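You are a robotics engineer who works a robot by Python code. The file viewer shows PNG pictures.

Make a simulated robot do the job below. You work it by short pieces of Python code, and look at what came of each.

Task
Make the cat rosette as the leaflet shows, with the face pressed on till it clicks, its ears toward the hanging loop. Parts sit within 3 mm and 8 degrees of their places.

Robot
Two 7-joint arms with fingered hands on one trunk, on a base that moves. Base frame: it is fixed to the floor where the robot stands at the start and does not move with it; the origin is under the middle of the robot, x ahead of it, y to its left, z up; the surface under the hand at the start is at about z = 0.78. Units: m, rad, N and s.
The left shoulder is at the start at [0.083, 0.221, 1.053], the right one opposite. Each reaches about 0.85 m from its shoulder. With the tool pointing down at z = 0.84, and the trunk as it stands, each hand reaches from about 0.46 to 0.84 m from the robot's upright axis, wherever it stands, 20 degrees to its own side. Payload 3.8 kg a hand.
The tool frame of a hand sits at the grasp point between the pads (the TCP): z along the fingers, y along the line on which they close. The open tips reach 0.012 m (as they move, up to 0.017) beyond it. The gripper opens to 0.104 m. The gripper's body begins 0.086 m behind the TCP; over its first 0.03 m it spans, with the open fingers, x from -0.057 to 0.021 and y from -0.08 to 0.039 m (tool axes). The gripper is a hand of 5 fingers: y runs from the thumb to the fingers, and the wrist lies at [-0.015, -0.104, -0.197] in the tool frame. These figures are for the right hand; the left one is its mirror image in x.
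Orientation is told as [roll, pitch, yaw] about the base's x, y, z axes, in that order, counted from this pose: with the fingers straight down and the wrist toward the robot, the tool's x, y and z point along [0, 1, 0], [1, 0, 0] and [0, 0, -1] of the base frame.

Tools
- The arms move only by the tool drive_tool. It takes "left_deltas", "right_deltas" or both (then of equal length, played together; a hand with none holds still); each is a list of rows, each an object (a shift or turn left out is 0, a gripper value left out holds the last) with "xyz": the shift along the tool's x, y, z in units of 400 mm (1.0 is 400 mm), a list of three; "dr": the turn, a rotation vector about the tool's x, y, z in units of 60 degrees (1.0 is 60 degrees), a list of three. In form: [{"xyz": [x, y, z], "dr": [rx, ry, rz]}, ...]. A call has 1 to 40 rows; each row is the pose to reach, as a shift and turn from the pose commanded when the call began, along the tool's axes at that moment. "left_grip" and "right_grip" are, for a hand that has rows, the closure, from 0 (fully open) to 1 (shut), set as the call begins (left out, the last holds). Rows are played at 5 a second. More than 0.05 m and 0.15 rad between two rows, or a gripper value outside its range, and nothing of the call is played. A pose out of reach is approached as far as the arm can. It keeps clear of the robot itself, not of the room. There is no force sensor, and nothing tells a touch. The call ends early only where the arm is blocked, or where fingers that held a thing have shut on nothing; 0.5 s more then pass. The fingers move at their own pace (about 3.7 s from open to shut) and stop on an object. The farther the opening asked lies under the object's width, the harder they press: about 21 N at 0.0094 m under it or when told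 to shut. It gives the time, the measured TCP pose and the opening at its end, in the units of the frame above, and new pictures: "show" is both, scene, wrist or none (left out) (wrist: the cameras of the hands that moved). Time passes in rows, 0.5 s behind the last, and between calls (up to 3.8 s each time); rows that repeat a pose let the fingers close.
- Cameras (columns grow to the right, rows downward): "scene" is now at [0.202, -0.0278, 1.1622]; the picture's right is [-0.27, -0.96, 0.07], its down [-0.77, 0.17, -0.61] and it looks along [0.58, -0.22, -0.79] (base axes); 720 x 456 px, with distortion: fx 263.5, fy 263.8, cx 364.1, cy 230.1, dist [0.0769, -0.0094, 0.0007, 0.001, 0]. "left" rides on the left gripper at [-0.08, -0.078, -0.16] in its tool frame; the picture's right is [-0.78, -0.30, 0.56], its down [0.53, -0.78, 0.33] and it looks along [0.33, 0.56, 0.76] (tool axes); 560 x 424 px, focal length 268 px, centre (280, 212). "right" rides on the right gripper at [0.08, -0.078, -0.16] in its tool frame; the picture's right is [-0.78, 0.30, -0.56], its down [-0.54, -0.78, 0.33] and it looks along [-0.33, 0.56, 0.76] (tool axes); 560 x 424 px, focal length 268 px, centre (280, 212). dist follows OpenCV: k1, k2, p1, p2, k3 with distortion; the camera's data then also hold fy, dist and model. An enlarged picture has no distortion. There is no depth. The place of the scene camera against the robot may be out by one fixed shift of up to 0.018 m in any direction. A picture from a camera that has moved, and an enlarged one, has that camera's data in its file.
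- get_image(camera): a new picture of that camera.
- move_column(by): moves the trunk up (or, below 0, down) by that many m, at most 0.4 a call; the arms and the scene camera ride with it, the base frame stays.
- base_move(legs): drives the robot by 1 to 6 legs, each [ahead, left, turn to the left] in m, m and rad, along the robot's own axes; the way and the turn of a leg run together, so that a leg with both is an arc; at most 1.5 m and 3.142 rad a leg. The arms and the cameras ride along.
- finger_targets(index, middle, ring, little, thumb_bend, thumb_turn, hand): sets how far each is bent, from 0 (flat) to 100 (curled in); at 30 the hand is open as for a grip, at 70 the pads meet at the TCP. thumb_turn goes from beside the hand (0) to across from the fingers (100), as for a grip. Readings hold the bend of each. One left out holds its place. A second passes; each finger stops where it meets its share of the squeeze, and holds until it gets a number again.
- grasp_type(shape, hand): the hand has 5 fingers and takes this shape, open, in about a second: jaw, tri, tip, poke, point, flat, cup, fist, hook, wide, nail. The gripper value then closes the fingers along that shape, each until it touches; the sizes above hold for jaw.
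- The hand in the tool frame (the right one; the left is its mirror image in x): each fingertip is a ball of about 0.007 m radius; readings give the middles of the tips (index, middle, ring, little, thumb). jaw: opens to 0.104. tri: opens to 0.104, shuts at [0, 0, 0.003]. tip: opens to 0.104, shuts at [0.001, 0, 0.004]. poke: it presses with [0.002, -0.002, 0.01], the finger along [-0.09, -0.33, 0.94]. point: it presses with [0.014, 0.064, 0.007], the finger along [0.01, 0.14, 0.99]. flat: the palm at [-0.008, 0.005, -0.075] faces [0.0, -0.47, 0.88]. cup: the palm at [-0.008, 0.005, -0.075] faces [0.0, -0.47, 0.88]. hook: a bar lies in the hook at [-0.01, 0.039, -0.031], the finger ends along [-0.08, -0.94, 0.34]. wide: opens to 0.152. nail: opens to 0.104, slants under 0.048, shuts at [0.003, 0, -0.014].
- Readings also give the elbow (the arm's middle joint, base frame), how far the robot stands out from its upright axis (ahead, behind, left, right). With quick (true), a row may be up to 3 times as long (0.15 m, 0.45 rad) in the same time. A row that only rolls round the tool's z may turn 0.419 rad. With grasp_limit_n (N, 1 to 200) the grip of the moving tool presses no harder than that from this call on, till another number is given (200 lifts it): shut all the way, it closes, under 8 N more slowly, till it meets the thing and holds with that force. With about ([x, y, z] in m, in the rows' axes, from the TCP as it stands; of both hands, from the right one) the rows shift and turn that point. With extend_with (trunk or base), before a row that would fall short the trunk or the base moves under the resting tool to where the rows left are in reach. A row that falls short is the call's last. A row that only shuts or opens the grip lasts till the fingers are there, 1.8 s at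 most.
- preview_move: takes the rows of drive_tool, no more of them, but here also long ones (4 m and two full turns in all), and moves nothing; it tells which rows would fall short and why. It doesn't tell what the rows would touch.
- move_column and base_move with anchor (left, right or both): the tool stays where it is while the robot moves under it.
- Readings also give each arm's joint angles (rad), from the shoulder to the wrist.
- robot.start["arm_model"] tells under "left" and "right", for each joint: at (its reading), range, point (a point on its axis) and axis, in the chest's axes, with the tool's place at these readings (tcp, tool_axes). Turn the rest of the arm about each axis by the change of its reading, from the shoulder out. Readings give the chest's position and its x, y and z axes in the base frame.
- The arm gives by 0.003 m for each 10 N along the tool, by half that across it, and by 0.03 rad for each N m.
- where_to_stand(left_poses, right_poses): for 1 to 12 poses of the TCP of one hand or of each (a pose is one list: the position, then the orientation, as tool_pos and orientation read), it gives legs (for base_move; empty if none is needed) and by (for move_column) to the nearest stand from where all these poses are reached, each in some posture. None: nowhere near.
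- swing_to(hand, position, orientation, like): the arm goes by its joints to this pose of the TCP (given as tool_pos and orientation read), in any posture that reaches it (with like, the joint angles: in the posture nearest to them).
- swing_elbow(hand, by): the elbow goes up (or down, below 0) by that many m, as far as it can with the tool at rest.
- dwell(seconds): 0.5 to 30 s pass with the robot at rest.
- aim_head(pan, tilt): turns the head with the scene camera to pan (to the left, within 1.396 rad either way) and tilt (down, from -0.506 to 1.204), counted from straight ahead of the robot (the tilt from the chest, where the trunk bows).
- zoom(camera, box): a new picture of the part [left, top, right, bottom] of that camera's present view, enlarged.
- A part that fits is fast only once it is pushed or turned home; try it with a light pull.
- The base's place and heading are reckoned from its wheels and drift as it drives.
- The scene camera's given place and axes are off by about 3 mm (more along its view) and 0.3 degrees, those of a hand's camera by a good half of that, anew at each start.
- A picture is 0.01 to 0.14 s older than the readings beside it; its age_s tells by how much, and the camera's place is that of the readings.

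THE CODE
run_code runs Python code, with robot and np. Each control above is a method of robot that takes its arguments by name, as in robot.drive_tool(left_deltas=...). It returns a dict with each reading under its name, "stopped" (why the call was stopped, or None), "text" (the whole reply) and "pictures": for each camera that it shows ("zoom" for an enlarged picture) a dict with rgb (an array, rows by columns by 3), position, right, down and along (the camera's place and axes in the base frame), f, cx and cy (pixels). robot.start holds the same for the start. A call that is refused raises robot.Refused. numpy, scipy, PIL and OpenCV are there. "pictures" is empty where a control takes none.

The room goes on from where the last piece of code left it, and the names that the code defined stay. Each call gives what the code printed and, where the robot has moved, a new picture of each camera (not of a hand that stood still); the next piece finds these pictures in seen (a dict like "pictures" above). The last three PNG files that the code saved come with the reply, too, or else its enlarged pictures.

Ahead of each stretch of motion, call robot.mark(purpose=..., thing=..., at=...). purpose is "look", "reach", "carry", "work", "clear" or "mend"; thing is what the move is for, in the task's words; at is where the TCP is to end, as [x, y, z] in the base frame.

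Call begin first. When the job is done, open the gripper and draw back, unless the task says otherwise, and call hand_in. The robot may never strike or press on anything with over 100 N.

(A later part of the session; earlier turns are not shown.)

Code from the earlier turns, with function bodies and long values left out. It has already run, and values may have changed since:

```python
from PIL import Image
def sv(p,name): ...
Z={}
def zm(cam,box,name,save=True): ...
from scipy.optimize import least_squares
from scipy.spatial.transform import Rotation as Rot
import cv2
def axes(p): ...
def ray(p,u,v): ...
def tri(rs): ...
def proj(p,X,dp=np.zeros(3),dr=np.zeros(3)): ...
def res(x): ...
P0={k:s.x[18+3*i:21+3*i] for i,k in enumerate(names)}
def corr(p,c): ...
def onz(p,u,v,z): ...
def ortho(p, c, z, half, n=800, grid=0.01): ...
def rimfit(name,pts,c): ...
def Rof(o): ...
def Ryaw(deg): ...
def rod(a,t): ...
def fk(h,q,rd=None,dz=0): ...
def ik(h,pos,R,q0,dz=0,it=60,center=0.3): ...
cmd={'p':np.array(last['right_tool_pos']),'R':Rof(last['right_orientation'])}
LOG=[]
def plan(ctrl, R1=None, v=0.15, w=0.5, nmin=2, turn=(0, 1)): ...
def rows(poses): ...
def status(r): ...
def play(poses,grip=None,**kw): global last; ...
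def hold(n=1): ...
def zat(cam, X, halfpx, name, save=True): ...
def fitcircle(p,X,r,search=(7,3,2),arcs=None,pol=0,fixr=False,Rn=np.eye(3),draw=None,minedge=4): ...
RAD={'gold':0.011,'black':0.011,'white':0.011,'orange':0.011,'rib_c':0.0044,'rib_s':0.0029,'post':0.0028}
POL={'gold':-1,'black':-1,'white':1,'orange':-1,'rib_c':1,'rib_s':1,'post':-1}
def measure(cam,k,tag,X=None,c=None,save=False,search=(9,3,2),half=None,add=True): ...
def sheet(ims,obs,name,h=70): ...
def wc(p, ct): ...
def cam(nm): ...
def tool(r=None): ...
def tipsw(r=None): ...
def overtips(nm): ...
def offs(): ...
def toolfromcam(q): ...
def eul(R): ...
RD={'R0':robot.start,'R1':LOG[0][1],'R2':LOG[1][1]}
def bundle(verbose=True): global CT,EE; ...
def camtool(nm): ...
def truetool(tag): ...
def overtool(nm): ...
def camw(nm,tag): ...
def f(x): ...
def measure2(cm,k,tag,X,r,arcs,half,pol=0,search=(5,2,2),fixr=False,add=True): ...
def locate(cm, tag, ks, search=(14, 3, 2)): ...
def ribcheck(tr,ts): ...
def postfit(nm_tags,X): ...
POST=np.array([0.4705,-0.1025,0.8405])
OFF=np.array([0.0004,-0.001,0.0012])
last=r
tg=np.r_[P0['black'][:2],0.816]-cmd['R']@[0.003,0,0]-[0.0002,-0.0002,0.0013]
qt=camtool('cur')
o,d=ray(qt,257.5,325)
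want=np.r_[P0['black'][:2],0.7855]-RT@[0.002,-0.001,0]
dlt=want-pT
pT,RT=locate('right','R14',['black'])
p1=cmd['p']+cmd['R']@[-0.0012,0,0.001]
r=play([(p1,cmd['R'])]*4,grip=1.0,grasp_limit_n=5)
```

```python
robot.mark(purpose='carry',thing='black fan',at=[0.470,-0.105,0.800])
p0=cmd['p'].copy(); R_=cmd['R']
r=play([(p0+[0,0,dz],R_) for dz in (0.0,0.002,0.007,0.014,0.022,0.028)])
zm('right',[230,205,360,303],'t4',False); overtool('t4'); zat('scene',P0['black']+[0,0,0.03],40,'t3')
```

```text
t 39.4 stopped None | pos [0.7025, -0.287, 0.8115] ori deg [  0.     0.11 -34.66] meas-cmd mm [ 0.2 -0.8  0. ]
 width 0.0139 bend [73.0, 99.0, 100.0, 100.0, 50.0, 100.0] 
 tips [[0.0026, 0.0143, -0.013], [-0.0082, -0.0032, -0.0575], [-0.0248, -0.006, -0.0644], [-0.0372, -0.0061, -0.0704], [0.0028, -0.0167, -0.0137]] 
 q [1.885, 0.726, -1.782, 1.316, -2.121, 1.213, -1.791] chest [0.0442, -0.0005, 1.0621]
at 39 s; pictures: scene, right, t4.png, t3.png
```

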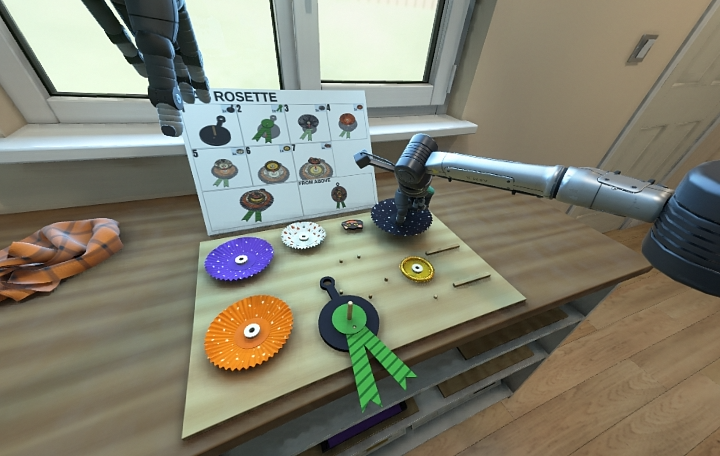

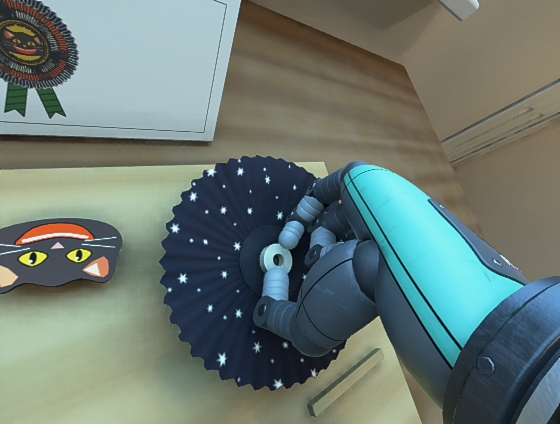

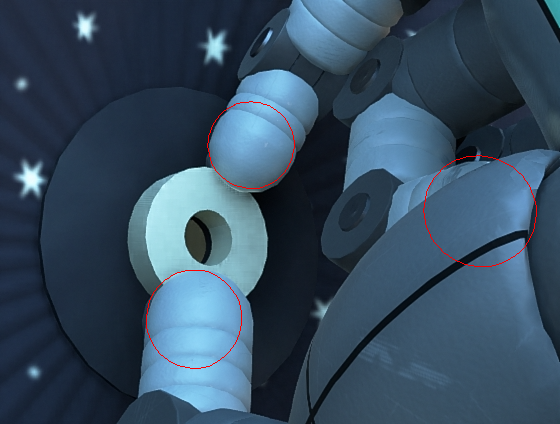

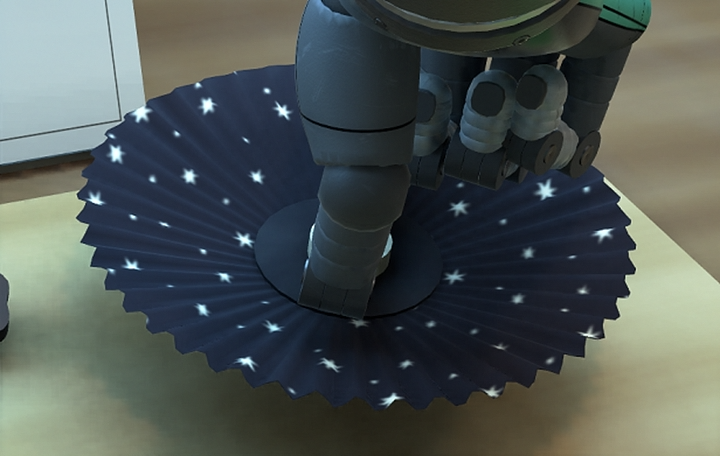

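```python
FAN={'black':0.0741,'orange':0.0612,'white':0.0493}
def surf(k,r): return -0.0068+np.clip(r-0.0254,0,None)/(FAN[k]-0.0254)*0.0118
def cast(q,uv,k,c,R):
    uv=np.asarray(uv,float); d=np.concatenate([(uv-[q['cx'],q['cy']])/q['f'],np.ones(uv.shape[:-1]+(1,))],-1)@axes(q).T@R
    o=R.T@(q['position']-c); z=np.zeros(uv.shape[:-1])
    for i in range(12):
        X=o+d*((z-o[2])/d[...,2])[...,None]; r=np.linalg.norm(X[...,:2],axis=-1); z=0.4*z+0.6*surf(k,np.minimum(r,FAN[k]))
    return X,r
def gray(im):
    g=cv2.cvtColor(im,cv2.COLOR_RGB2GRAY).astype(np.float32); g=np.log(g+20); g=g-cv2.GaussianBlur(g,(0,0),9)
    return np.clip(128+110*g,0,255).astype(np.uint8)
def fanpose(k,pairs,cref,c,R,qhub,verbose=True):
    # pairs: (reference camera, present camera), all in the world frame
    for it in range(3):
        M=[]
        for qr,qc in pairs:
            H,W=qc['rgb'].shape[:2]; uv=np.stack(np.meshgrid(np.arange(W)+.5,np.arange(H)+.5),-1)
            X,rr=cast(qc,uv,k,c,R); ur=proj(qr,X+cref).astype(np.float32)
            syn=cv2.remap(qr['rgb'],ur[...,0]-.5,ur[...,1]-.5,cv2.INTER_LINEAR)
            hr,wr=qr['rgb'].shape[:2]
            m=((rr>0.028)&(rr<FAN[k]-0.004)&(ur[...,0]>8)&(ur[...,0]<wr-8)&(ur[...,1]>8)&(ur[...,1]<hr-8)).astype(np.uint8)
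            a,b=gray(syn),gray(qc['rgb']); f0=cv2.goodFeaturesToTrack(a,70,0.04,12,mask=m,blockSize=7)
            for u,v in f0[:,0].astype(int):
                S=26 if it==0 else 6; h=9
                if min(u,v)<h+S or u>=W-h-S or v>=H-h-S: continue
                cc=cv2.matchTemplate(b[v-h-S:v+h+S+1,u-h-S:u+h+S+1],a[v-h:v+h+1,u-h:u+h+1],cv2.TM_CCOEFF_NORMED)
                j,i=np.unravel_index(cc.argmax(),cc.shape)
                if cc[j,i]<0.8 or i in(0,2*S) or j in (0,2*S): continue
                di=0.5*(cc[j,i-1]-cc[j,i+1])/(cc[j,i-1]-2*cc[j,i]+cc[j,i+1]); dj=0.5*(cc[j-1,i]-cc[j+1,i])/(cc[j-1,i]-2*cc[j,i]+cc[j+1,i])
                M.append((qc,X[v,u],np.array([u+.5+i-S+di,v+.5+j-S+dj])))
        hub=fitcircle(qhub,c,0.0043,pol=1,Rn=R,search=(14,4,2),fixr=True)
        def f(x):
            Rx=Rot.from_rotvec(x[3:]).as_matrix()@R; cx=c+x[:3]; out=[(proj(qhub,cx)-hub[2])/1.0]*8
            for _,qc in pairs:
                mm=[m for m in M if m[0] is qc]
                if mm: out.append((proj(qc,np.array([m[1] for m in mm])@Rx.T+cx)-np.array([m[2] for m in mm])).ravel())
            return np.concatenate(out)
        s=least_squares(f,np.zeros(6),x_scale=[0.001]*3+[0.02]*3,loss='soft_l1' if it==0 else 'cauchy',f_scale=1.0)
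        R=Rot.from_rotvec(s.x[3:]).as_matrix()@R; c=c+s.x[:3]
    if verbose: print(k,'centre',c,'euler',np.degrees(Rot.from_matrix(R).as_euler('xyz')).round(2),'matches',[sum(m[0] is qc for m in M) for _,qc in pairs],'median res %.2f'%np.median(np.abs(s.fun)),'hub',hub[3],s.fun[:2].round(1))
    return c,R
def toolnow(tag):
    # no landmarks: mean of the two noisy readings
    p=zm('right',[140,140,400,337],tag+'_w',False); RD[tag]={k:v for k,v in last.items() if k!='pictures'}
    pc,Rc=toolfromcam(p); pt,Rt=tool(); EE[tag]=np.r_[(pt-pc)/2,Rot.from_matrix(Rt@Rc.T).as_rotvec()/2]
    q=camw(tag+'_w',tag); qt=camtool(tag+'_w'); R=axes(q)@axes(qt).T; return q['position']-R@qt['position'],R
pT,RT=toolnow('R15'); locate('scene','S15',['orange','gold','purple'])
zm('right',[110,150,430,392],'t5',False); zat('scene',P0['black']+[0,0,0.03],60,'t3',False)
REF={'black':(camw('cur','R13'),camw('S12_black','S12'),P0['black'].copy())}
c,Rf=fanpose('black',[(REF['black'][0],camw('t5','R15')),(REF['black'][1],camw('t3','S15'))],REF['black'][2],pT+RT@[0.003,-0.001,-0.011],np.eye(3),camw('t4','R15'))
print('in tool',RT.T@(c-pT),'normal in tool',RT.T@Rf[:,2])
```

```text
S15_orange [-0.  -0.1  0. ] r 11.01 90/90 True
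  S15_gold [-0.  -0.1  0. ] r 11.02 90/90 True
  S15_purple [ 0.1 -0.1  0. ] r 11.05 90/90 True
S15 [ 0.03  0.06  0.01 -0.02  0.05  0.07] cost 0.0
black centre [ 0.7022 -0.2834  0.8227] euler [-2.61 -4.22 -6.86] matches [37, 45] median res 0.49 hub 90/90 [-2.3  0.2]
in tool [ 0.0034 -0.0027 -0.0102] normal in tool [ 0.0057 -0.089  -0.996 ]
at 39 s; pictures: 301_zoom.png, 302_zoom.png, 304_zoom.png
```

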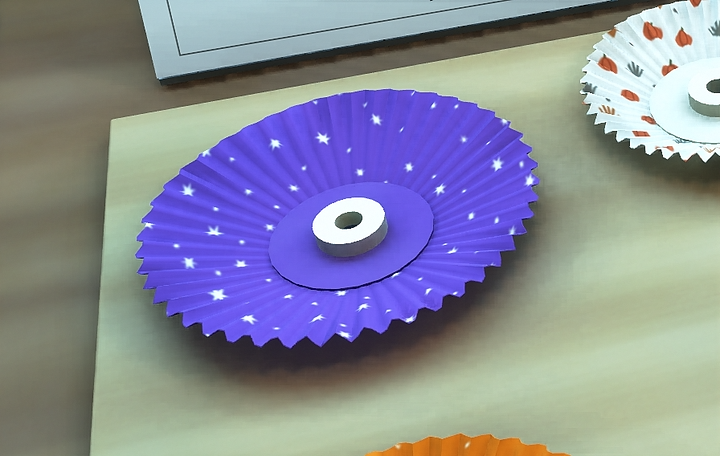

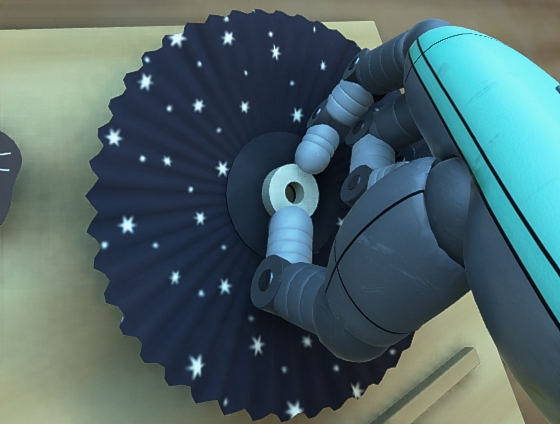

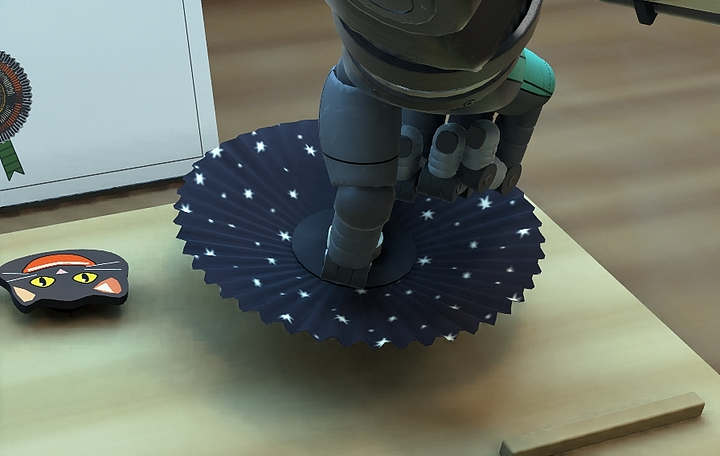

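```python
def level(n):
    a=np.cross(n,[0,0,1]); return Rot.from_rotvec(a/np.linalg.norm(a)*np.arcsin(np.linalg.norm(a))).as_matrix()
hp=RT.T@(c-pT); hR=RT.T@Rf
Rp=Rot.from_euler('z',2,degrees=True).as_matrix()@level(Rf[:,2])@cmd['R']
tg=POST+[0,0,0.008+0.007]-Rp@hp-OFF
pl=plan([cmd['p']+[0,0,0.06],tg+[0.01,-0.008,0.035],tg],Rp,v=0.11,turn=(0,0.8))
print(robot.preview_move(right_deltas=rows(pl))['text'])
r=play(pl)
def fancheck(k,n,wl,sl,show=True):
    global pT,RT,c,Rf,hp,hR
    tr,ts='R%d'%n,'S%d'%n
    pT,RT=locate('right',tr,wl) if wl else toolnow(tr); locate('scene',ts,sl)
    zm('right',[110,150,430,392],'t5',False); zat('scene',pT+RT@hp,72,'t3',show); zm('right',[230,205,360,303],'t4',show)
    c,Rf=fanpose(k,[(REF[k][0],camw('t5',tr)),(REF[k][1],camw('t3',ts))],REF[k][2],pT+RT@hp,RT@hR,camw('t4',tr))
    hp=RT.T@(c-pT); hR=RT.T@Rf
    print('in tool',hp,'normal',hR[:,2],'\nhole bottom - post top mm',(1000*(c-0.008*Rf[:,2]-POST)).round(2))
fancheck('black',16,['white'],['orange','gold','purple'])
```

```text
every row is in reach
right fingertips at the last pose, as now bent (base frame): [[0.484, -0.112, 0.856], [0.467, -0.114, 0.901], [0.456, -0.127, 0.909], [0.45, -0.137, 0.913], [0.458, -0.095, 0.86]]
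t 42.9 stopped None | pos [0.4723, -0.1065, 0.8449] ori deg [  0.34   4.81 -33.06] meas-cmd mm [ 2.5 -1.2  1. ]
 width 0.0139 bend [73.0, 99.0, 100.0, 100.0, 50.0, 100.0] 
 tips [[0.0026, 0.0143, -0.013], [-0.0082, -0.0032, -0.0575], [-0.0248, -0.006, -0.0644], [-0.0372, -0.0061, -0.0704], [0.0028, -0.0167, -0.0137]] 
 q [2.005, 0.724, -1.747, 2.187, -2.004, 1.691, -1.117] chest [0.0442, -0.0006, 1.0622]
  R16_white [ 2.6 -1.   0. ] r 4.31 90/90 True
R16 [-0.65  0.99 -1.13 -0.96  1.27 -0.51] cost 4.3
true tool [ 0.471  -0.1075  0.8442] [  0.3776   4.8927 -33.0328] -cmd [ 1.2  -2.18  0.32]
  S16_orange [0.1 0.  0. ] r 11.01 90/90 True
  S16_gold [0. 0. 0.] r 11.04 90/90 True
  S16_purple [0.1 0.  0. ] r 11.04 90/90 True
S16 [-0.01  0.01 -0.01 -0.07  0.08  0.03] cost 0.0
black centre [ 0.4712 -0.1038  0.8545] euler [-0.05 -0.99 -5.28] matches [39, 42] median res 0.67 hub 88/90 [-2.   0.7]
in tool [ 0.0033 -0.0027 -0.0102] normal [-0.0006 -0.1009 -0.9949] 
hole bottom - post top mm [ 0.87 -1.28  6.05]
at 43 s; pictures: scene, right, t3.png, t4.png
```

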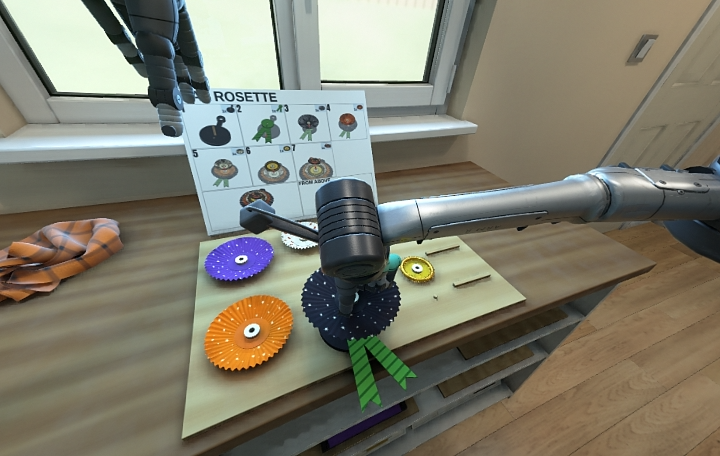

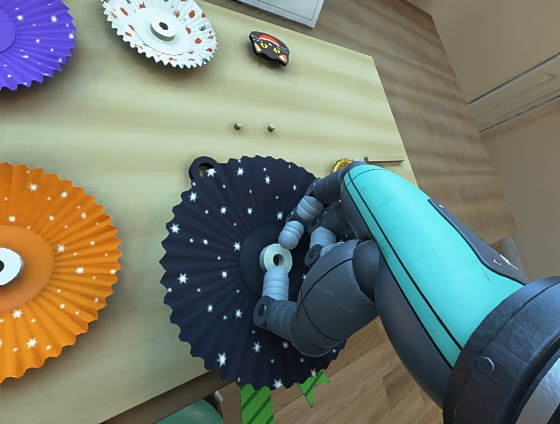

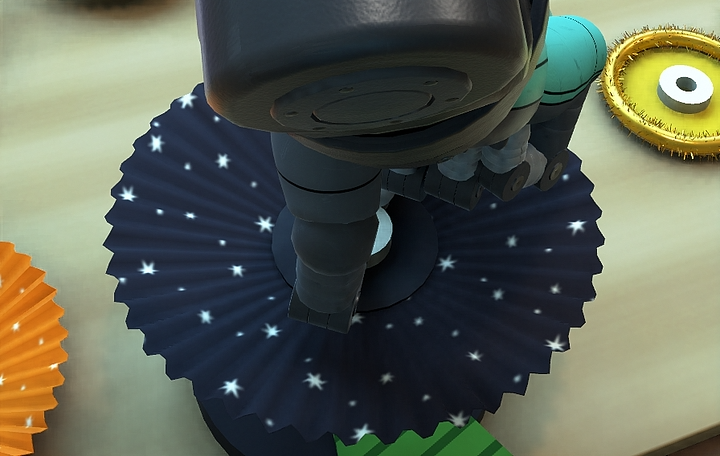

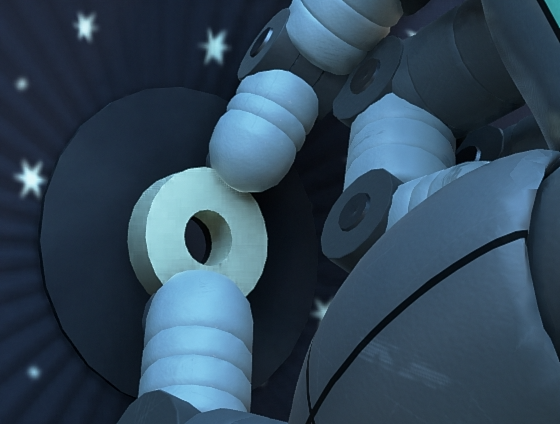

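```python
P0['orangeh']=P0['orange'].copy(); RAD['orangeh']=0.0043; POL['orangeh']=1
P0['loop']=np.array([0.5577,-0.0803,0.7968])
pT,RT=locate('right','R16',['white','orangeh'])
def hubtri(tr,ts,arcs_s):
    qw=camw('t4',tr); sc=camw('t3',ts); n=Rf[:,2]
    w=fitcircle(qw,c,0.0043,pol=1,Rn=Rf,search=(6,3,2)); w2=fitcircle(qw,c,0.011,pol=-1,Rn=Rf,search=(6,3,2))
    im=Image.fromarray(sc['rgb']); s=fitcircle(sc,c-0.006*n,0.0254,Rn=Rf,search=(4,2,2),arcs=arcs_s,minedge=1.5,draw=im); im.save('a.png')
    w3=fitcircle(qw,c-0.006*n,0.0254,Rn=Rf,search=(6,3,2),arcs=[(0,140)],minedge=1.5)
    print(w,w2,w3,s,sep='\n')
    X,e=tri([ray(qw,*w[2]),ray(sc,*proj(sc,s[0]+0.006*n))]); print(X,e,'hole bottom - post',(1000*(X-0.008*n-POST)).round(2)); return X
X=hubtri('R16','S16',[(70,130),(195,290)])
```

```text
R16_white [ 2.6 -1.   0. ] r 4.31 90/90 True
  R16_orangeh [ 1.7 -0.5  0. ] r 4.33 26/90 False
R16 [-0.65  0.99 -1.13 -0.96  1.27 -0.51] cost 4.3
true tool [ 0.471  -0.1075  0.8442] [  0.3776   4.8927 -33.0328] -cmd [ 1.2  -2.18  0.32]
(array([ 0.4713, -0.1041,  0.8546]), np.float64(0.004307836925135086), array([208.5244, 237.6418]), '88/90')
(array([ 0.4713, -0.1041,  0.8546]), np.float64(0.011075170895943716), array([208.5267, 237.7924]), '60/90')
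(array([ 0.4714, -0.1039,  0.8486]), np.float64(0.02534383398064588), array([187.9719, 241.6678]), '47/47')
(array([ 0.4714, -0.104 ,  0.8486]), np.float64(0.025485673411136105), array([355.3439, 239.3548]), '45/52')
[ 0.4713 -0.104   0.8546] [np.float64(0.06), np.float64(0.06)] hole bottom - post [ 0.9  -1.55  6.12]
at 43 s; pictures: a.png
```

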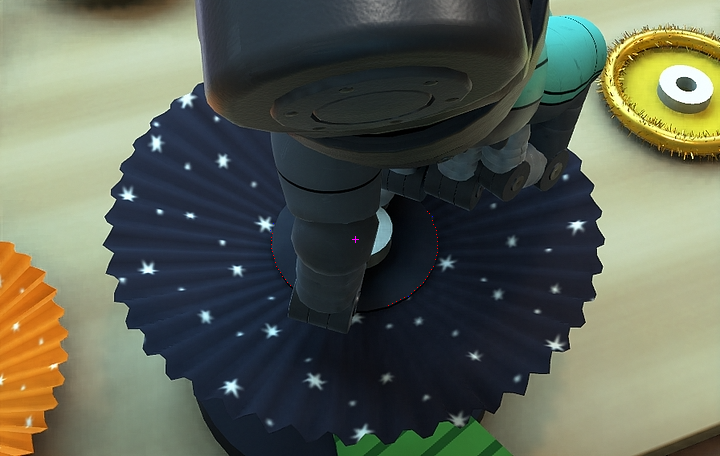

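```python
def nudge(d,lev=True,n=3,v=0.02):
    # shift the held part by d, levelling it about its own centre
    Rl=level(Rf[:,2]) if lev else np.eye(3); R1=Rl@cmd['R']
    return play(plan([cmd['p']+np.array(d)+cmd['R']@hp-R1@hp],R1,v=v,nmin=n))
r=nudge([-0.0007,0.0011,-0.0045])
fancheck('black',17,['white'],['orange','gold','purple'],show=False); X=hubtri('R17','S17',[(70,130),(195,290)])
```

```text
t 43.8 stopped None | pos [0.4701, -0.1048, 0.8397] ori deg [ -0.11   5.84 -33.12] meas-cmd mm [ 1.2 -0.6  0.3]
 width 0.014 bend [73.0, 99.0, 100.0, 100.0, 50.0, 100.0] 
 tips [[0.0026, 0.0143, -0.013], [-0.0082, -0.0032, -0.0575], [-0.0248, -0.0049, -0.0639], [-0.0372, -0.0061, -0.0704], [0.0017, -0.017, -0.0136]] 
 q [1.995, 0.717, -1.747, 2.175, -1.995, 1.686, -1.121] chest [0.0442, -0.0004, 1.0622]
  R17_white [0.3 1.  0. ] r 4.29 90/90 True
R17 [-0.03 -0.28 -0.19 -2.11  0.2  -1.19] cost 0.3
true tool [ 0.4696 -0.1053  0.8398] [ -0.0287   5.9132 -33.0582] -cmd [ 0.69 -1.14  0.42]
  S17_orange [ 0.1 -0.1  0. ] r 11.01 90/90 True
  S17_gold [ 0. -0.  0.] r 11.03 90/90 True
  S17_purple [ 0.1 -0.1  0. ] r 11.03 90/90 True
S17 [-0.05  0.06  0.03 -0.04  0.08  0.06] cost 0.0
black centre [ 0.4697 -0.1013  0.85  ] euler [-1.17  0.   -4.89] matches [37, 42] median res 0.55 hub 89/90 [-1.9  0.7]
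in tool [ 0.0034 -0.0031 -0.01  ] normal [ 0.0175 -0.1126 -0.9935] 
hole bottom - post top mm [-0.8   0.99  1.53]
(array([ 0.4698, -0.1017,  0.85  ]), np.float64(0.004307960916421014), array([206.8035, 239.8948]), '89/90')
(array([ 0.4698, -0.1017,  0.85  ]), np.float64(0.011051604488283294), array([206.7937, 240.0383]), '63/90')
(array([ 0.4698, -0.1016,  0.844 ]), np.float64(0.02532533411955691), array([187.1084, 243.8011]), '46/47')
(array([ 0.4697, -0.1017,  0.844 ]), np.float64(0.025430929821161807), array([358.7669, 242.1147]), '44/52')
[ 0.4698 -0.1016  0.85  ] [np.float64(0.05), np.float64(0.05)] hole bottom - post [-0.75  0.69  1.55]
at 44 s; pictures: scene, right, a.png
```

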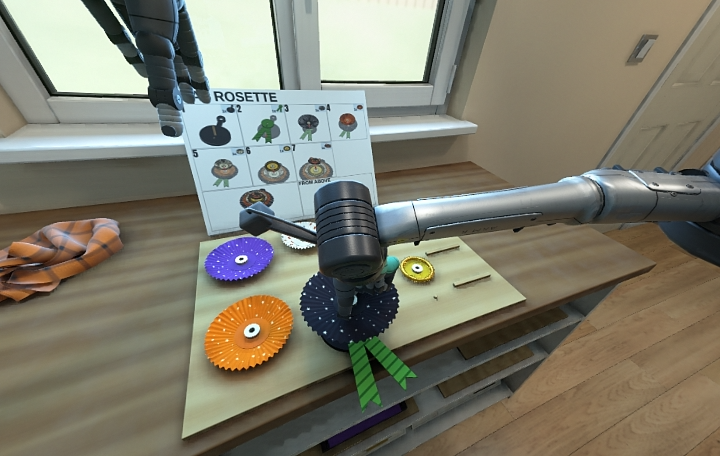

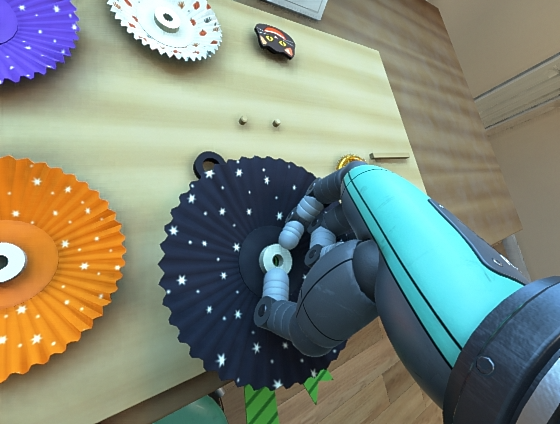

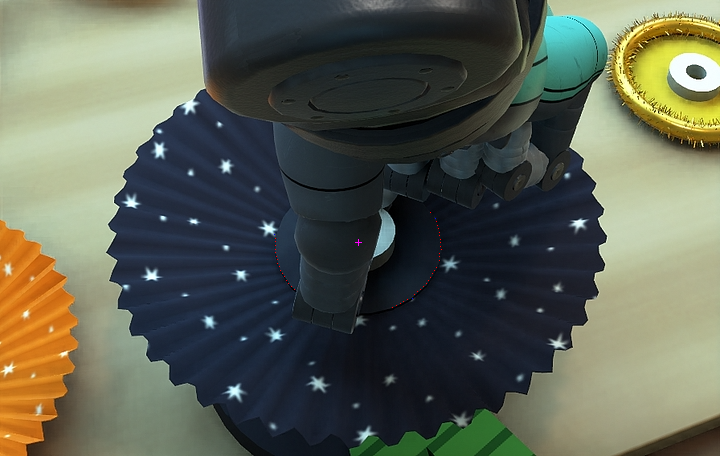

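```python
p0=cmd['p'].copy(); R_=cmd['R']
r=play([(p0+[0.0005,-0.0004,-dz],R_) for dz in (0.0005,0.002,0.004,0.007,0.010,0.013)])
fancheck('black',18,['white'],['orange','gold','purple'])
```

```text
t 45.5 stopped None | pos [0.4693, -0.1054, 0.8256] ori deg [  0.11   5.96 -32.95] meas-cmd mm [-0.1 -0.8 -0.8]
 width 0.0143 bend [73.0, 99.0, 100.0, 100.0, 50.0, 100.0] 
 tips [[0.0032, 0.0137, -0.0144], [-0.0082, -0.0032, -0.0575], [-0.0248, -0.0049, -0.0639], [-0.0372, -0.0061, -0.0704], [0.0017, -0.017, -0.0136]] 
 q [1.972, 0.714, -1.766, 2.173, -2.026, 1.67, -1.108] chest [0.0442, -0.0005, 1.0622]
  R18_white [-0.3  0.2  0. ] r 4.30 86/90 True
R18 [ 0.64 -0.54 -0.58  0.93 -0.87  0.48] cost 0.5
true tool [ 0.4692 -0.1053  0.8267] [  0.0421   5.9352 -32.9975] -cmd [-0.2  -0.69  0.31]
  S18_orange [0. 0. 0.] r 11.01 90/90 True
  S18_gold [0. 0. 0.] r 11.03 90/90 True
  S18_purple [0.1 0.  0. ] r 11.03 90/90 True
S18 [-0.01  0.    0.   -0.09  0.06  0.01] cost 0.0
black centre [ 0.4693 -0.1012  0.8371] euler [-1.09  0.12 -4.82] matches [37, 39] median res 0.49 hub 65/90 [-1.5  0.7]
in tool [ 0.0035 -0.0032 -0.0102] normal [ 0.0185 -0.1106 -0.9937] 
hole bottom - post top mm [ -1.19   1.12 -11.37]
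at 45 s; pictures: scene, right, t3.png, t4.png
```

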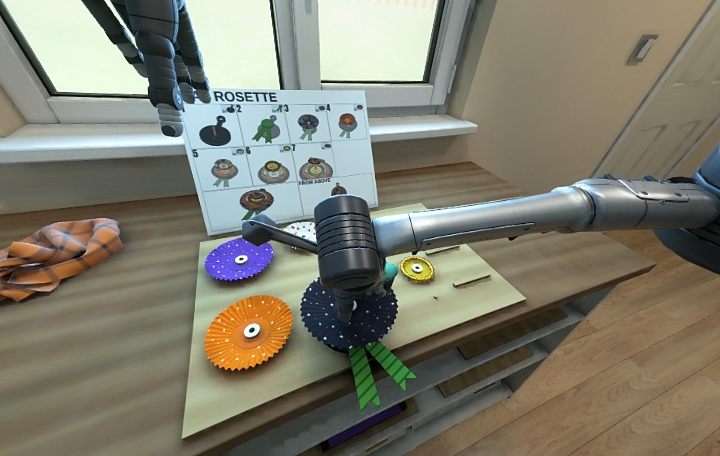

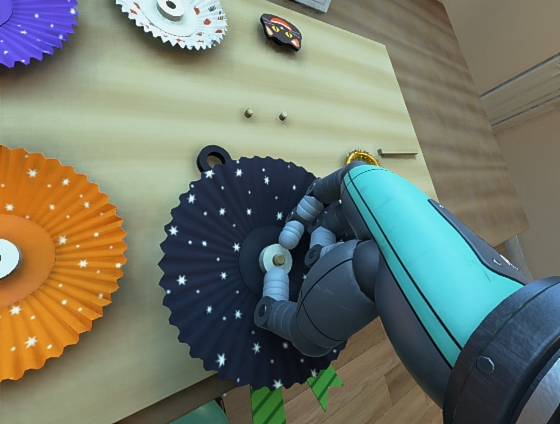

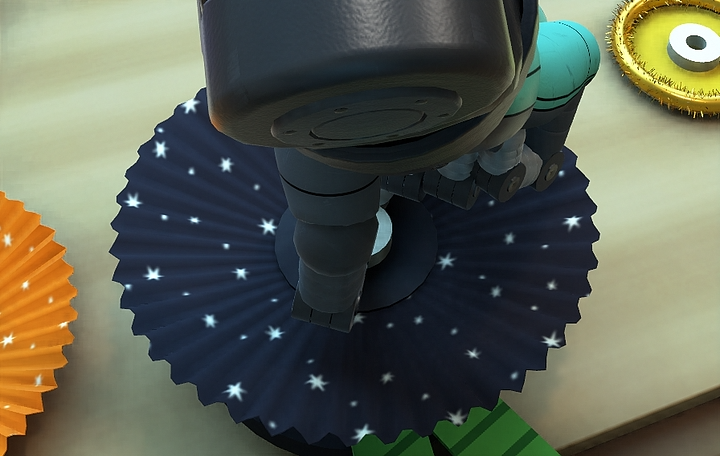

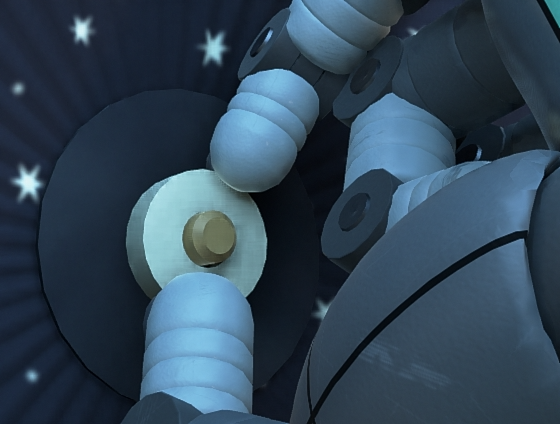

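```python
r=play(plan([cmd['p']+[0,0,-0.0275]],v=0.03))
fancheck('black',19,[],['orange','purple'],show=False)
if c[2]<0.812:
    robot.mark(purpose='clear',thing='black fan',at=[0.469,-0.105,0.86])
    r=play(hold(3),grip=1-0.031/0.104)
    zm('right',[230,205,360,303],'t4')
```

```text
t 46.8 stopped None | pos [0.4707, -0.1055, 0.7993] ori deg [  0.11   5.96 -32.95] meas-cmd mm [ 1.3 -0.9  0.4]
 width 0.0143 bend [73.0, 99.0, 100.0, 100.0, 50.0, 100.0] 
 tips [[0.0032, 0.0137, -0.0144], [-0.0082, -0.0032, -0.0575], [-0.0248, -0.0049, -0.0639], [-0.0372, -0.0061, -0.0704], [0.0017, -0.017, -0.0136]] 
 q [1.925, 0.707, -1.808, 2.161, -2.091, 1.635, -1.086] chest [0.0441, -0.0005, 1.0622]
  S19_orange [ 0. -0.  0.] r 11.02 90/90 True
  S19_purple [ 0.1 -0.   0. ] r 11.04 90/90 True
S19 [ 0.    0.04 -0.03  0.02  0.07  0.  ] cost 0.0
black centre [ 0.4701 -0.1014  0.8101] euler [-1.86  0.2  -4.72] matches [38, 38] median res 0.45 hub 58/90 [-0.4  0.4]
in tool [ 0.0032 -0.0029 -0.0101] normal [ 0.0317 -0.1164 -0.9927] 
hole bottom - post top mm [ -0.43   0.84 -38.43]
t 48.7 stopped None | pos [0.4696, -0.1054, 0.7997] ori deg [  0.11   5.96 -32.95] meas-cmd mm [ 0.2 -0.8  0.8]
 width 0.0314 bend [70.0, 93.0, 95.0, 96.0, 50.0, 100.0] 
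 tips [[0.0018, 0.0236, -0.0133], [-0.0098, -0.0039, -0.0475], [-0.0249, -0.0068, -0.0552], [-0.0361, -0.0075, -0.0626], [0.002, -0.0229, -0.0145]] 
 q [1.925, 0.705, -1.808, 2.162, -2.093, 1.635, -1.084] chest [0.0441, -0.0005, 1.0622]
at 49 s; pictures: scene, right, t4.png
```

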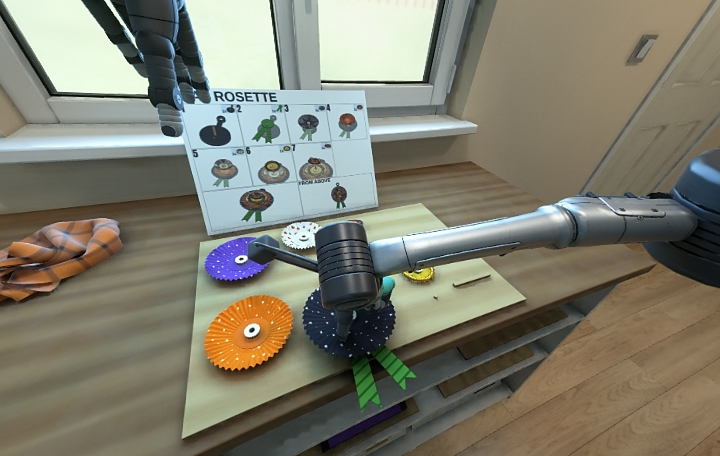

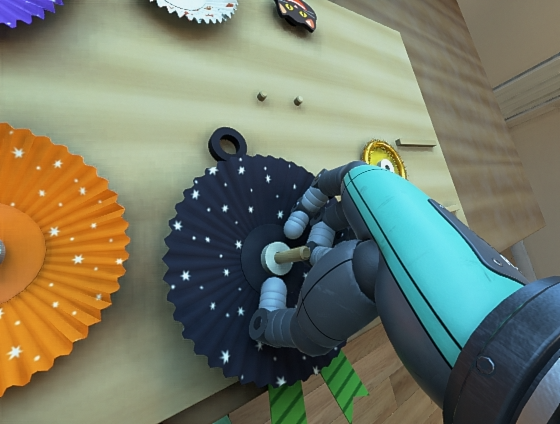

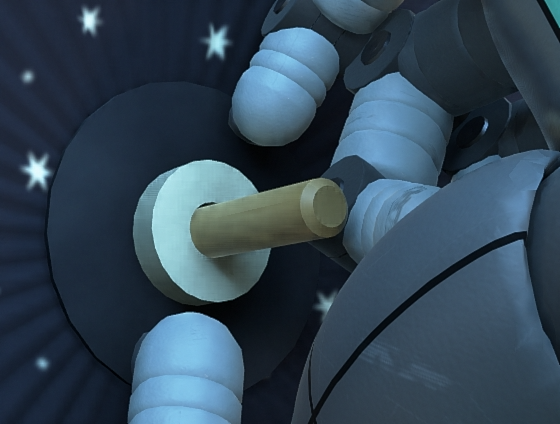

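```python
robot.mark(purpose='reach',thing='orange fan',at=[0.486,0.044,0.783])
Rg=Ryaw(-33); OFF=np.array([0.0005,-0.0008,0.0004])
tg=np.r_[P0['orange'][:2],0.800]-Rg@[0.0025,-0.001,0]-OFF
p0=cmd['p'].copy()
pl=plan([p0+[0,0,0.04],p0+[0,0,0.068],tg+[0,0,0.062],tg],Rg,v=0.10,turn=(0.2,0.8))
print(np.array([p for p,R in pl])); pv=robot.preview_move(right_deltas=rows(pl))['text']; print(pv)
if pv.startswith('every'):
    r=play(pl)
    pT,RT=locate('right','R20',['orange','white']); print('hub in tool',RT.T@(P0['orange']-pT))
    zm('right',[110,150,430,392],'ref_orange'); locate('scene','S20',['gold'])
    zat('scene',POST-[0,0,0.03],65,'t3')
```

```text
[[ 0.4694 -0.1046  0.8067]
 [ 0.4694 -0.1046  0.82  ]
 [ 0.4694 -0.1046  0.8378]
 [ 0.4698 -0.1014  0.858 ]
 [ 0.4723 -0.0785  0.8636]
 [ 0.4752 -0.0534  0.8646]
 [ 0.478  -0.0277  0.8641]
 [ 0.4808 -0.0027  0.8606]
 [ 0.4833  0.0191  0.8515]
 [ 0.4849  0.0342  0.8367]
 [ 0.4858  0.0414  0.8205]
 [ 0.486   0.0436  0.8074]
 [ 0.486   0.0439  0.7996]]
every row is in reach
right fingertips at the last pose, as now bent (base frame): [[0.506, 0.033, 0.814], [0.478, 0.038, 0.847], [0.467, 0.026, 0.855], [0.46, 0.018, 0.862], [0.468, 0.058, 0.815]]
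t 51.6 stopped None | pos [0.4853, 0.0453, 0.799] ori deg [  0.     0.29 -33.  ] meas-cmd mm [-0.7  1.4 -0.6]
 width 0.0308 bend [70.0, 93.0, 95.0, 96.0, 50.0, 100.0] 
 tips [[0.0021, 0.0218, -0.0142], [-0.0098, -0.0039, -0.0475], [-0.0249, -0.0068, -0.0552], [-0.0361, -0.0075, -0.0626], [0.002, -0.0229, -0.0145]] 
 q [1.957, 0.124, -1.84, 1.765, -2.005, 1.691, -0.913] chest [0.0462, -0.0007, 1.0627]
  R20_orange [ 1.3 -0.4  0. ] r 11.00 90/90 True
  R20_white [ 2.1 -1.1  0. ] r 4.28 90/90 True
R20 [-0.97  0.27  0.05  0.47  2.05  0.19] cost 1.2
true tool [0.4856 0.0445 0.7996] [  0.0122   0.1975 -32.9312] -cmd [-0.47  0.61 -0.04]
hub in tool [0.0018 0.0006 0.0026]
  S20_gold [0.  0.1 0. ] r 11.04 90/90 True
S20 [-0.02 -0.05  0.01 -0.06  0.01 -0.05] cost 0.0
at 52 s; pictures: scene, right, ref_orange.png, t3.png
```

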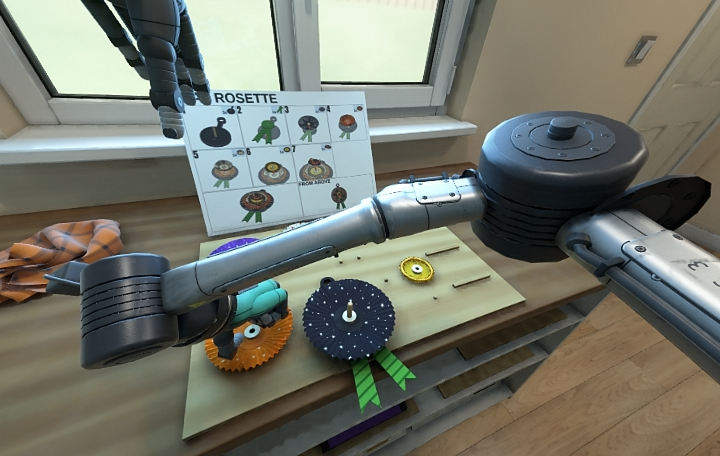

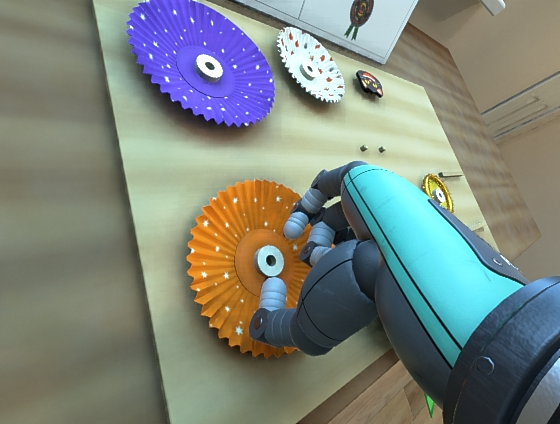

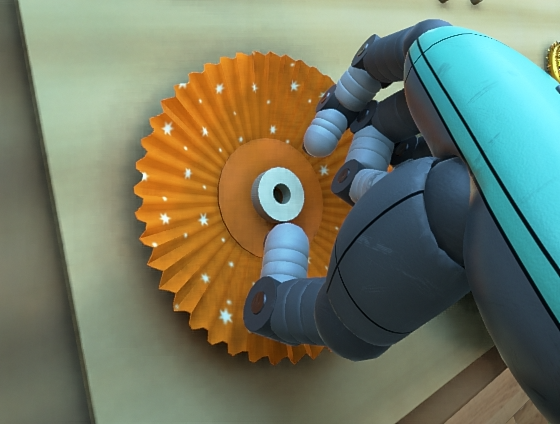

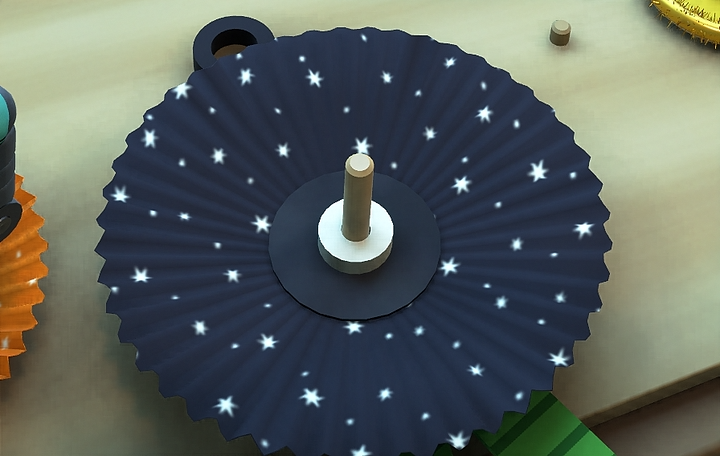

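```python
def postnow(ts,nm,zhub):
    global POST
    sc=camw(nm,ts); im=Image.fromarray(sc['rgb'])
    # far half of the top: silhouette of the chamfer; near half: edge of the flat
    a=fitcircle(sc,POST,0.0028,search=(5,2,1.5),fixr=True,pol=-1,arcs=[(100,260)],minedge=1.5,draw=im)
    h=fitcircle(sc,np.r_[a[0][:2],zhub],0.011,pol=-1,search=(6,3,2),draw=im)
    print('post',a[0],a[3],'hub (at nominal z)',h[0],h[1],h[3]); u,v=a[2]
    im.crop((int(u-80),int(v-40),int(u+80),int(v+120))).resize((640,640)).save('a.png'); POST=a[0]
postnow('S20','t3',0.8088)
REF['orange']=(camw('ref_orange','R20'),camw('S19_orange','S19'),P0['orange'].copy())
def grab(k,n,z=0.7833,xy=(0.0025,-0.001),lim=5):
    global pT,RT
    want=np.r_[P0[k][:2],z]-RT@np.r_[xy,0]*[1,1,0]
    r=play(plan([cmd['p']+want-pT],v=0.02))
    pT,RT=locate('right','R%d'%n,[k]); h=RT.T@(P0[k]-pT); print('hub in tool',h)
    zm('right',[230,205,360,303],'t1')
    if abs(h[0]-xy[0])<0.0016 and abs(h[1]-xy[1])<0.002 and h[2]<-0.0115:
        p1=cmd['p']+cmd['R']@[0.7*(h[0]-xy[0]),0,0]
        r=play([(p1,cmd['R'])]*5,grip=1.0,grasp_limit_n=lim); zm('right',[230,205,360,303],'t4')
grab('orange',21)
```

```text
post [ 0.4707 -0.1025  0.8405] 54/54 hub (at nominal z) [ 0.471  -0.1027  0.8088] 0.011022308092196145 79/90
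t 53.0 stopped None | pos [0.486, 0.0426, 0.7853] ori deg [  0.06   0.34 -32.89] meas-cmd mm [-1.   0.1  2. ]
 width 0.0303 bend [70.0, 93.0, 95.0, 96.0, 50.0, 100.0] 
 tips [[0.0021, 0.0218, -0.0142], [-0.0098, -0.0039, -0.0475], [-0.0249, -0.0068, -0.0552], [-0.0361, -0.0075, -0.0626], [0.0022, -0.0248, -0.0145]] 
 q [1.936, 0.126, -1.862, 1.758, -2.026, 1.669, -0.906] chest [0.0432, -0.0013, 1.0632]
  R21_orange [ 0.9 -0.4  0. ] r 11.14 89/90 True
R21 [-0.62 -0.16 -1.07 -0.77  0.11 -0.7 ] cost 0.0
true tool [0.4866 0.0427 0.7864] [  0.1012   0.3624 -32.8457] -cmd [-0.4   0.18  3.06]
hub in tool [ 0.0028 -0.0014 -0.0105]
at 53 s; pictures: scene, right, a.png, t1.png
```

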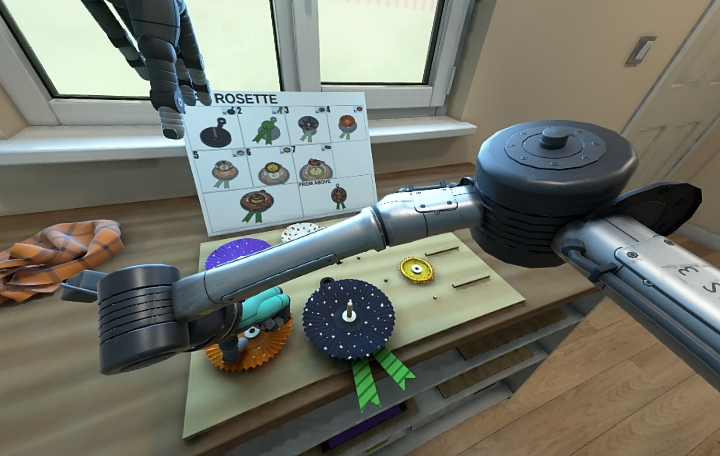

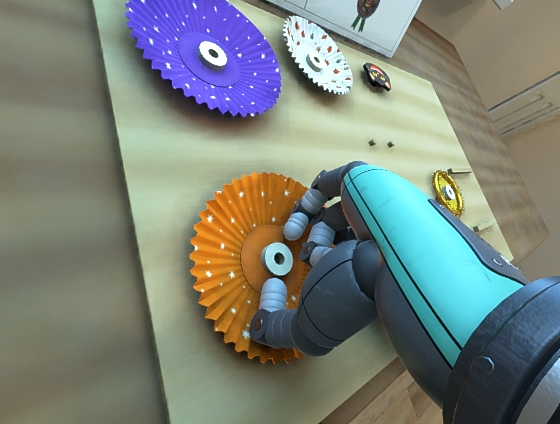

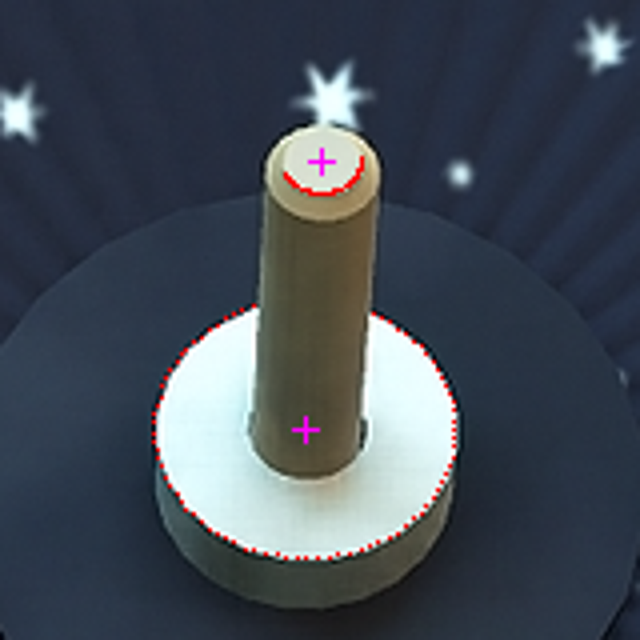

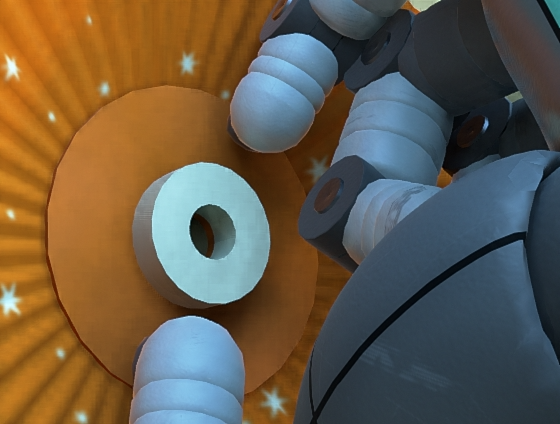

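```python
pT,RT=locate('right','R21',['white','purple','orange']); print(RT.T@(P0['orange']-pT))
p,R,_,_=fk('right',last['right_joint angles'],last); print('fk',p,eul(R))
for l in LOG[-14:]:
    p,R,_,_=fk('right',l[1]['right_joint angles'],l[1]); print(l[1]['time_s'],((p-l[0]['p'])*1000).round(1),((np.array(l[1]['right_tool_pos'])-l[0]['p'])*1000).round(1),l[1]['chest axes'][0],l[1]['trunk travel left (down, up)'])
hp=RT.T@(P0['orange']-pT); hR=RT.T
fancheck('orange',21,['white','purple'],['gold'])
```

```text
R21_white [ 2.5 -0.5  0. ] r 4.29 90/90 True
  R21_purple [2.  0.3 0. ] r 11.11 90/90 True
  R21_orange [ 0.9 -0.4  0. ] r 11.15 89/90 True
R21 [-0.57 -0.39 -1.35 -0.72 -0.72 -1.89] cost 2.9
true tool [0.4867 0.0425 0.7861] [  0.1299   0.3241 -32.9137] -cmd [-0.35 -0.07  2.79]
[ 0.003  -0.0015 -0.0108]
fk [0.4868 0.041  0.7863] [  0.0227   0.3332 -33.0142]
25.8 [-0.5 -0.6  2.3] [-1.4 -0.3  1.4] [0.9667, -0.0001, -0.2559] [-0.142, 0.314]
27.8 [-0.3 -1.1  2.8] [-1.4 -0.3  1.8] [0.9667, 0.0, -0.2558] [-0.142, 0.314]
29.3 [-1.3 -1.1  0.1] [-0.  -1.1 -0.6] [0.9666, 0.0, -0.2562] [-0.142, 0.314]
34.8 [-0.6 -0.7  1. ] [-0.3 -1.7  0.5] [0.9666, 0.0, -0.2563] [-0.142, 0.314]
36.5 [-0.  -0.4  1.2] [ 0.7 -0.3  0.4] [0.9666, 0.0, -0.2563] [-0.142, 0.314]
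37.8 [ 0.2 -0.2  1.7] [0.3 0.4 0. ] [0.9666, 0.0, -0.2562] [-0.142, 0.314]
39.4 [-0.4 -1.5  1. ] [ 0.2 -0.8  0. ] [0.9666, 0.0, -0.2562] [-0.142, 0.314]
42.9 [-0.  -2.   1.1] [ 2.5 -1.2  1. ] [0.9666, 0.0, -0.2562] [-0.142, 0.314]
43.8 [-0.1 -1.   1.2] [ 1.2 -0.6  0.3] [0.9666, 0.0, -0.2562] [-0.142, 0.314]
45.5 [-0.6 -0.5  1. ] [-0.1 -0.8 -0.8] [0.9666, 0.0, -0.2562] [-0.142, 0.314]
46.8 [ 0.  -1.5  0.7] [ 1.3 -0.9  0.4] [0.9666, 0.0, -0.2561] [-0.142, 0.314]
48.7 [-0.  -0.6  0.9] [ 0.2 -0.8  0.8] [0.9666, 0.0, -0.2561] [-0.142, 0.314]
51.6 [ 1.9 -0.  -0.1] [-0.7  1.4 -0.6] [0.9671, 0.0, -0.2545] [-0.142, 0.314]
53.0 [-0.2 -1.6  2.9] [-1.   0.1  2. ] [0.9673, 0.0, -0.2535] [-0.142, 0.314]
  R21_white [ 2.5 -0.5  0. ] r 4.29 90/90 True
  R21_purple [2.  0.3 0. ] r 11.12 90/90 True
R21 [-0.62 -0.57 -1.06 -0.64  0.23 -1.02] cost 0.5
true tool [0.4866 0.0423 0.7864] [  0.1039   0.3725 -32.864 ] -cmd [-0.45 -0.21  3.06]
  S21_gold [-0.1  0.1  0. ] r 11.03 90/90 True
S21 [ 0.02 -0.02  0.03 -0.04 -0.05 -0.01] cost 0.0
orange centre [0.4869 0.0458 0.7975] euler [-0.15 -0.86  0.28] matches [24, 21] median res 0.11 hub 90/90 [-0.   0.2]
in tool [ 0.0031 -0.0017 -0.0111] normal [-0.0042 -0.0205 -0.9998] 
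hole bottom - post top mm [ 16.34 148.32 -50.95]
at 53 s; pictures: t3.png, t4.png
```

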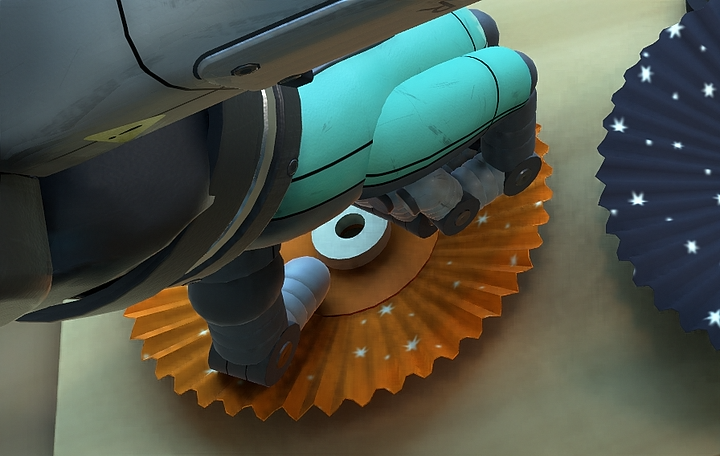

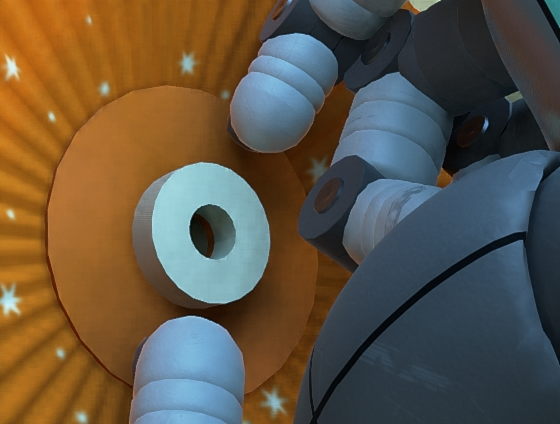

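```python
p1=cmd['p']+[0,0,0.0013]
r=play([(p1,cmd['R'])]*5,grip=1.0,grasp_limit_n=5); zm('right',[230,205,360,303],'t1')
T=np.array(r['right_fingertips']); gap=T[0,1]-T[4,1]; print('gap',gap)
if 0.029<gap<0.036:
    robot.mark(purpose='carry',thing='orange fan',at=[0.470,-0.105,0.807])
    p0=cmd['p'].copy(); R_=cmd['R']
    r=play([(p0+[0,0,dz],R_) for dz in (0.002,0.007,0.014,0.022,0.028)])
fancheck('orange',22,['white','purple'],['gold'])
```

```text
t 54.5 stopped None | pos [0.4871, 0.0414, 0.7863] ori deg [  0.     0.17 -32.95] meas-cmd mm [ 0.1 -1.1  1.7]
 width 0.0162 bend [73.0, 95.0, 97.0, 98.0, 50.0, 100.0] 
 tips [[0.0027, 0.0152, -0.0138], [-0.0084, -0.0043, -0.0503], [-0.0258, -0.0063, -0.0586], [-0.0366, -0.008, -0.0658], [0.0035, -0.0173, -0.015]] 
 q [1.936, 0.124, -1.864, 1.759, -2.028, 1.67, -0.902] chest [0.0432, 0.0003, 1.0642]
gap 0.0325
t 55.9 stopped None | pos [0.4876, 0.0422, 0.813] ori deg [  0.     0.17 -32.95] meas-cmd mm [ 0.6 -0.3  0.4]
 width 0.015 bend [73.0, 100.0, 100.0, 100.0, 50.0, 100.0] 
 tips [[0.0037, 0.0144, -0.013], [-0.0076, -0.0034, -0.0566], [-0.0245, -0.0062, -0.0641], [-0.0357, -0.0064, -0.0688], [0.0035, -0.0173, -0.015]] 
 q [1.979, 0.141, -1.822, 1.778, -1.986, 1.703, -0.929] chest [0.0433, 0.0004, 1.0642]
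  R22_white [ 1.2 -1.4  0. ] r 4.29 90/90 True
  R22_purple [ 1.  -0.7  0. ] r 11.09 90/90 True
R22 [ 0.12  0.26 -0.98 -0.33  0.33  0.26] cost 1.1
true tool [0.4871 0.0414 0.8131] [ -0.0045   0.1804 -32.9203] -cmd [ 0.08 -1.15  0.44]
  S22_gold [-0.   0.1  0. ] r 11.04 90/90 True
S22 [-0.   -0.03  0.02 -0.04 -0.01 -0.02] cost 0.0
orange centre [0.4871 0.0457 0.8236] euler [-0.81 -2.26 -5.34] matches [25, 14] median res 0.08 hub 90/90 [-0.1  0.1]
in tool [ 0.0037 -0.0024 -0.0106] normal [-0.0059 -0.0446 -0.999 ] 
hole bottom - post top mm [ 16.75 148.12 -24.86]
at 56 s; pictures: scene, right, t1.png, t3.png, t4.png
```

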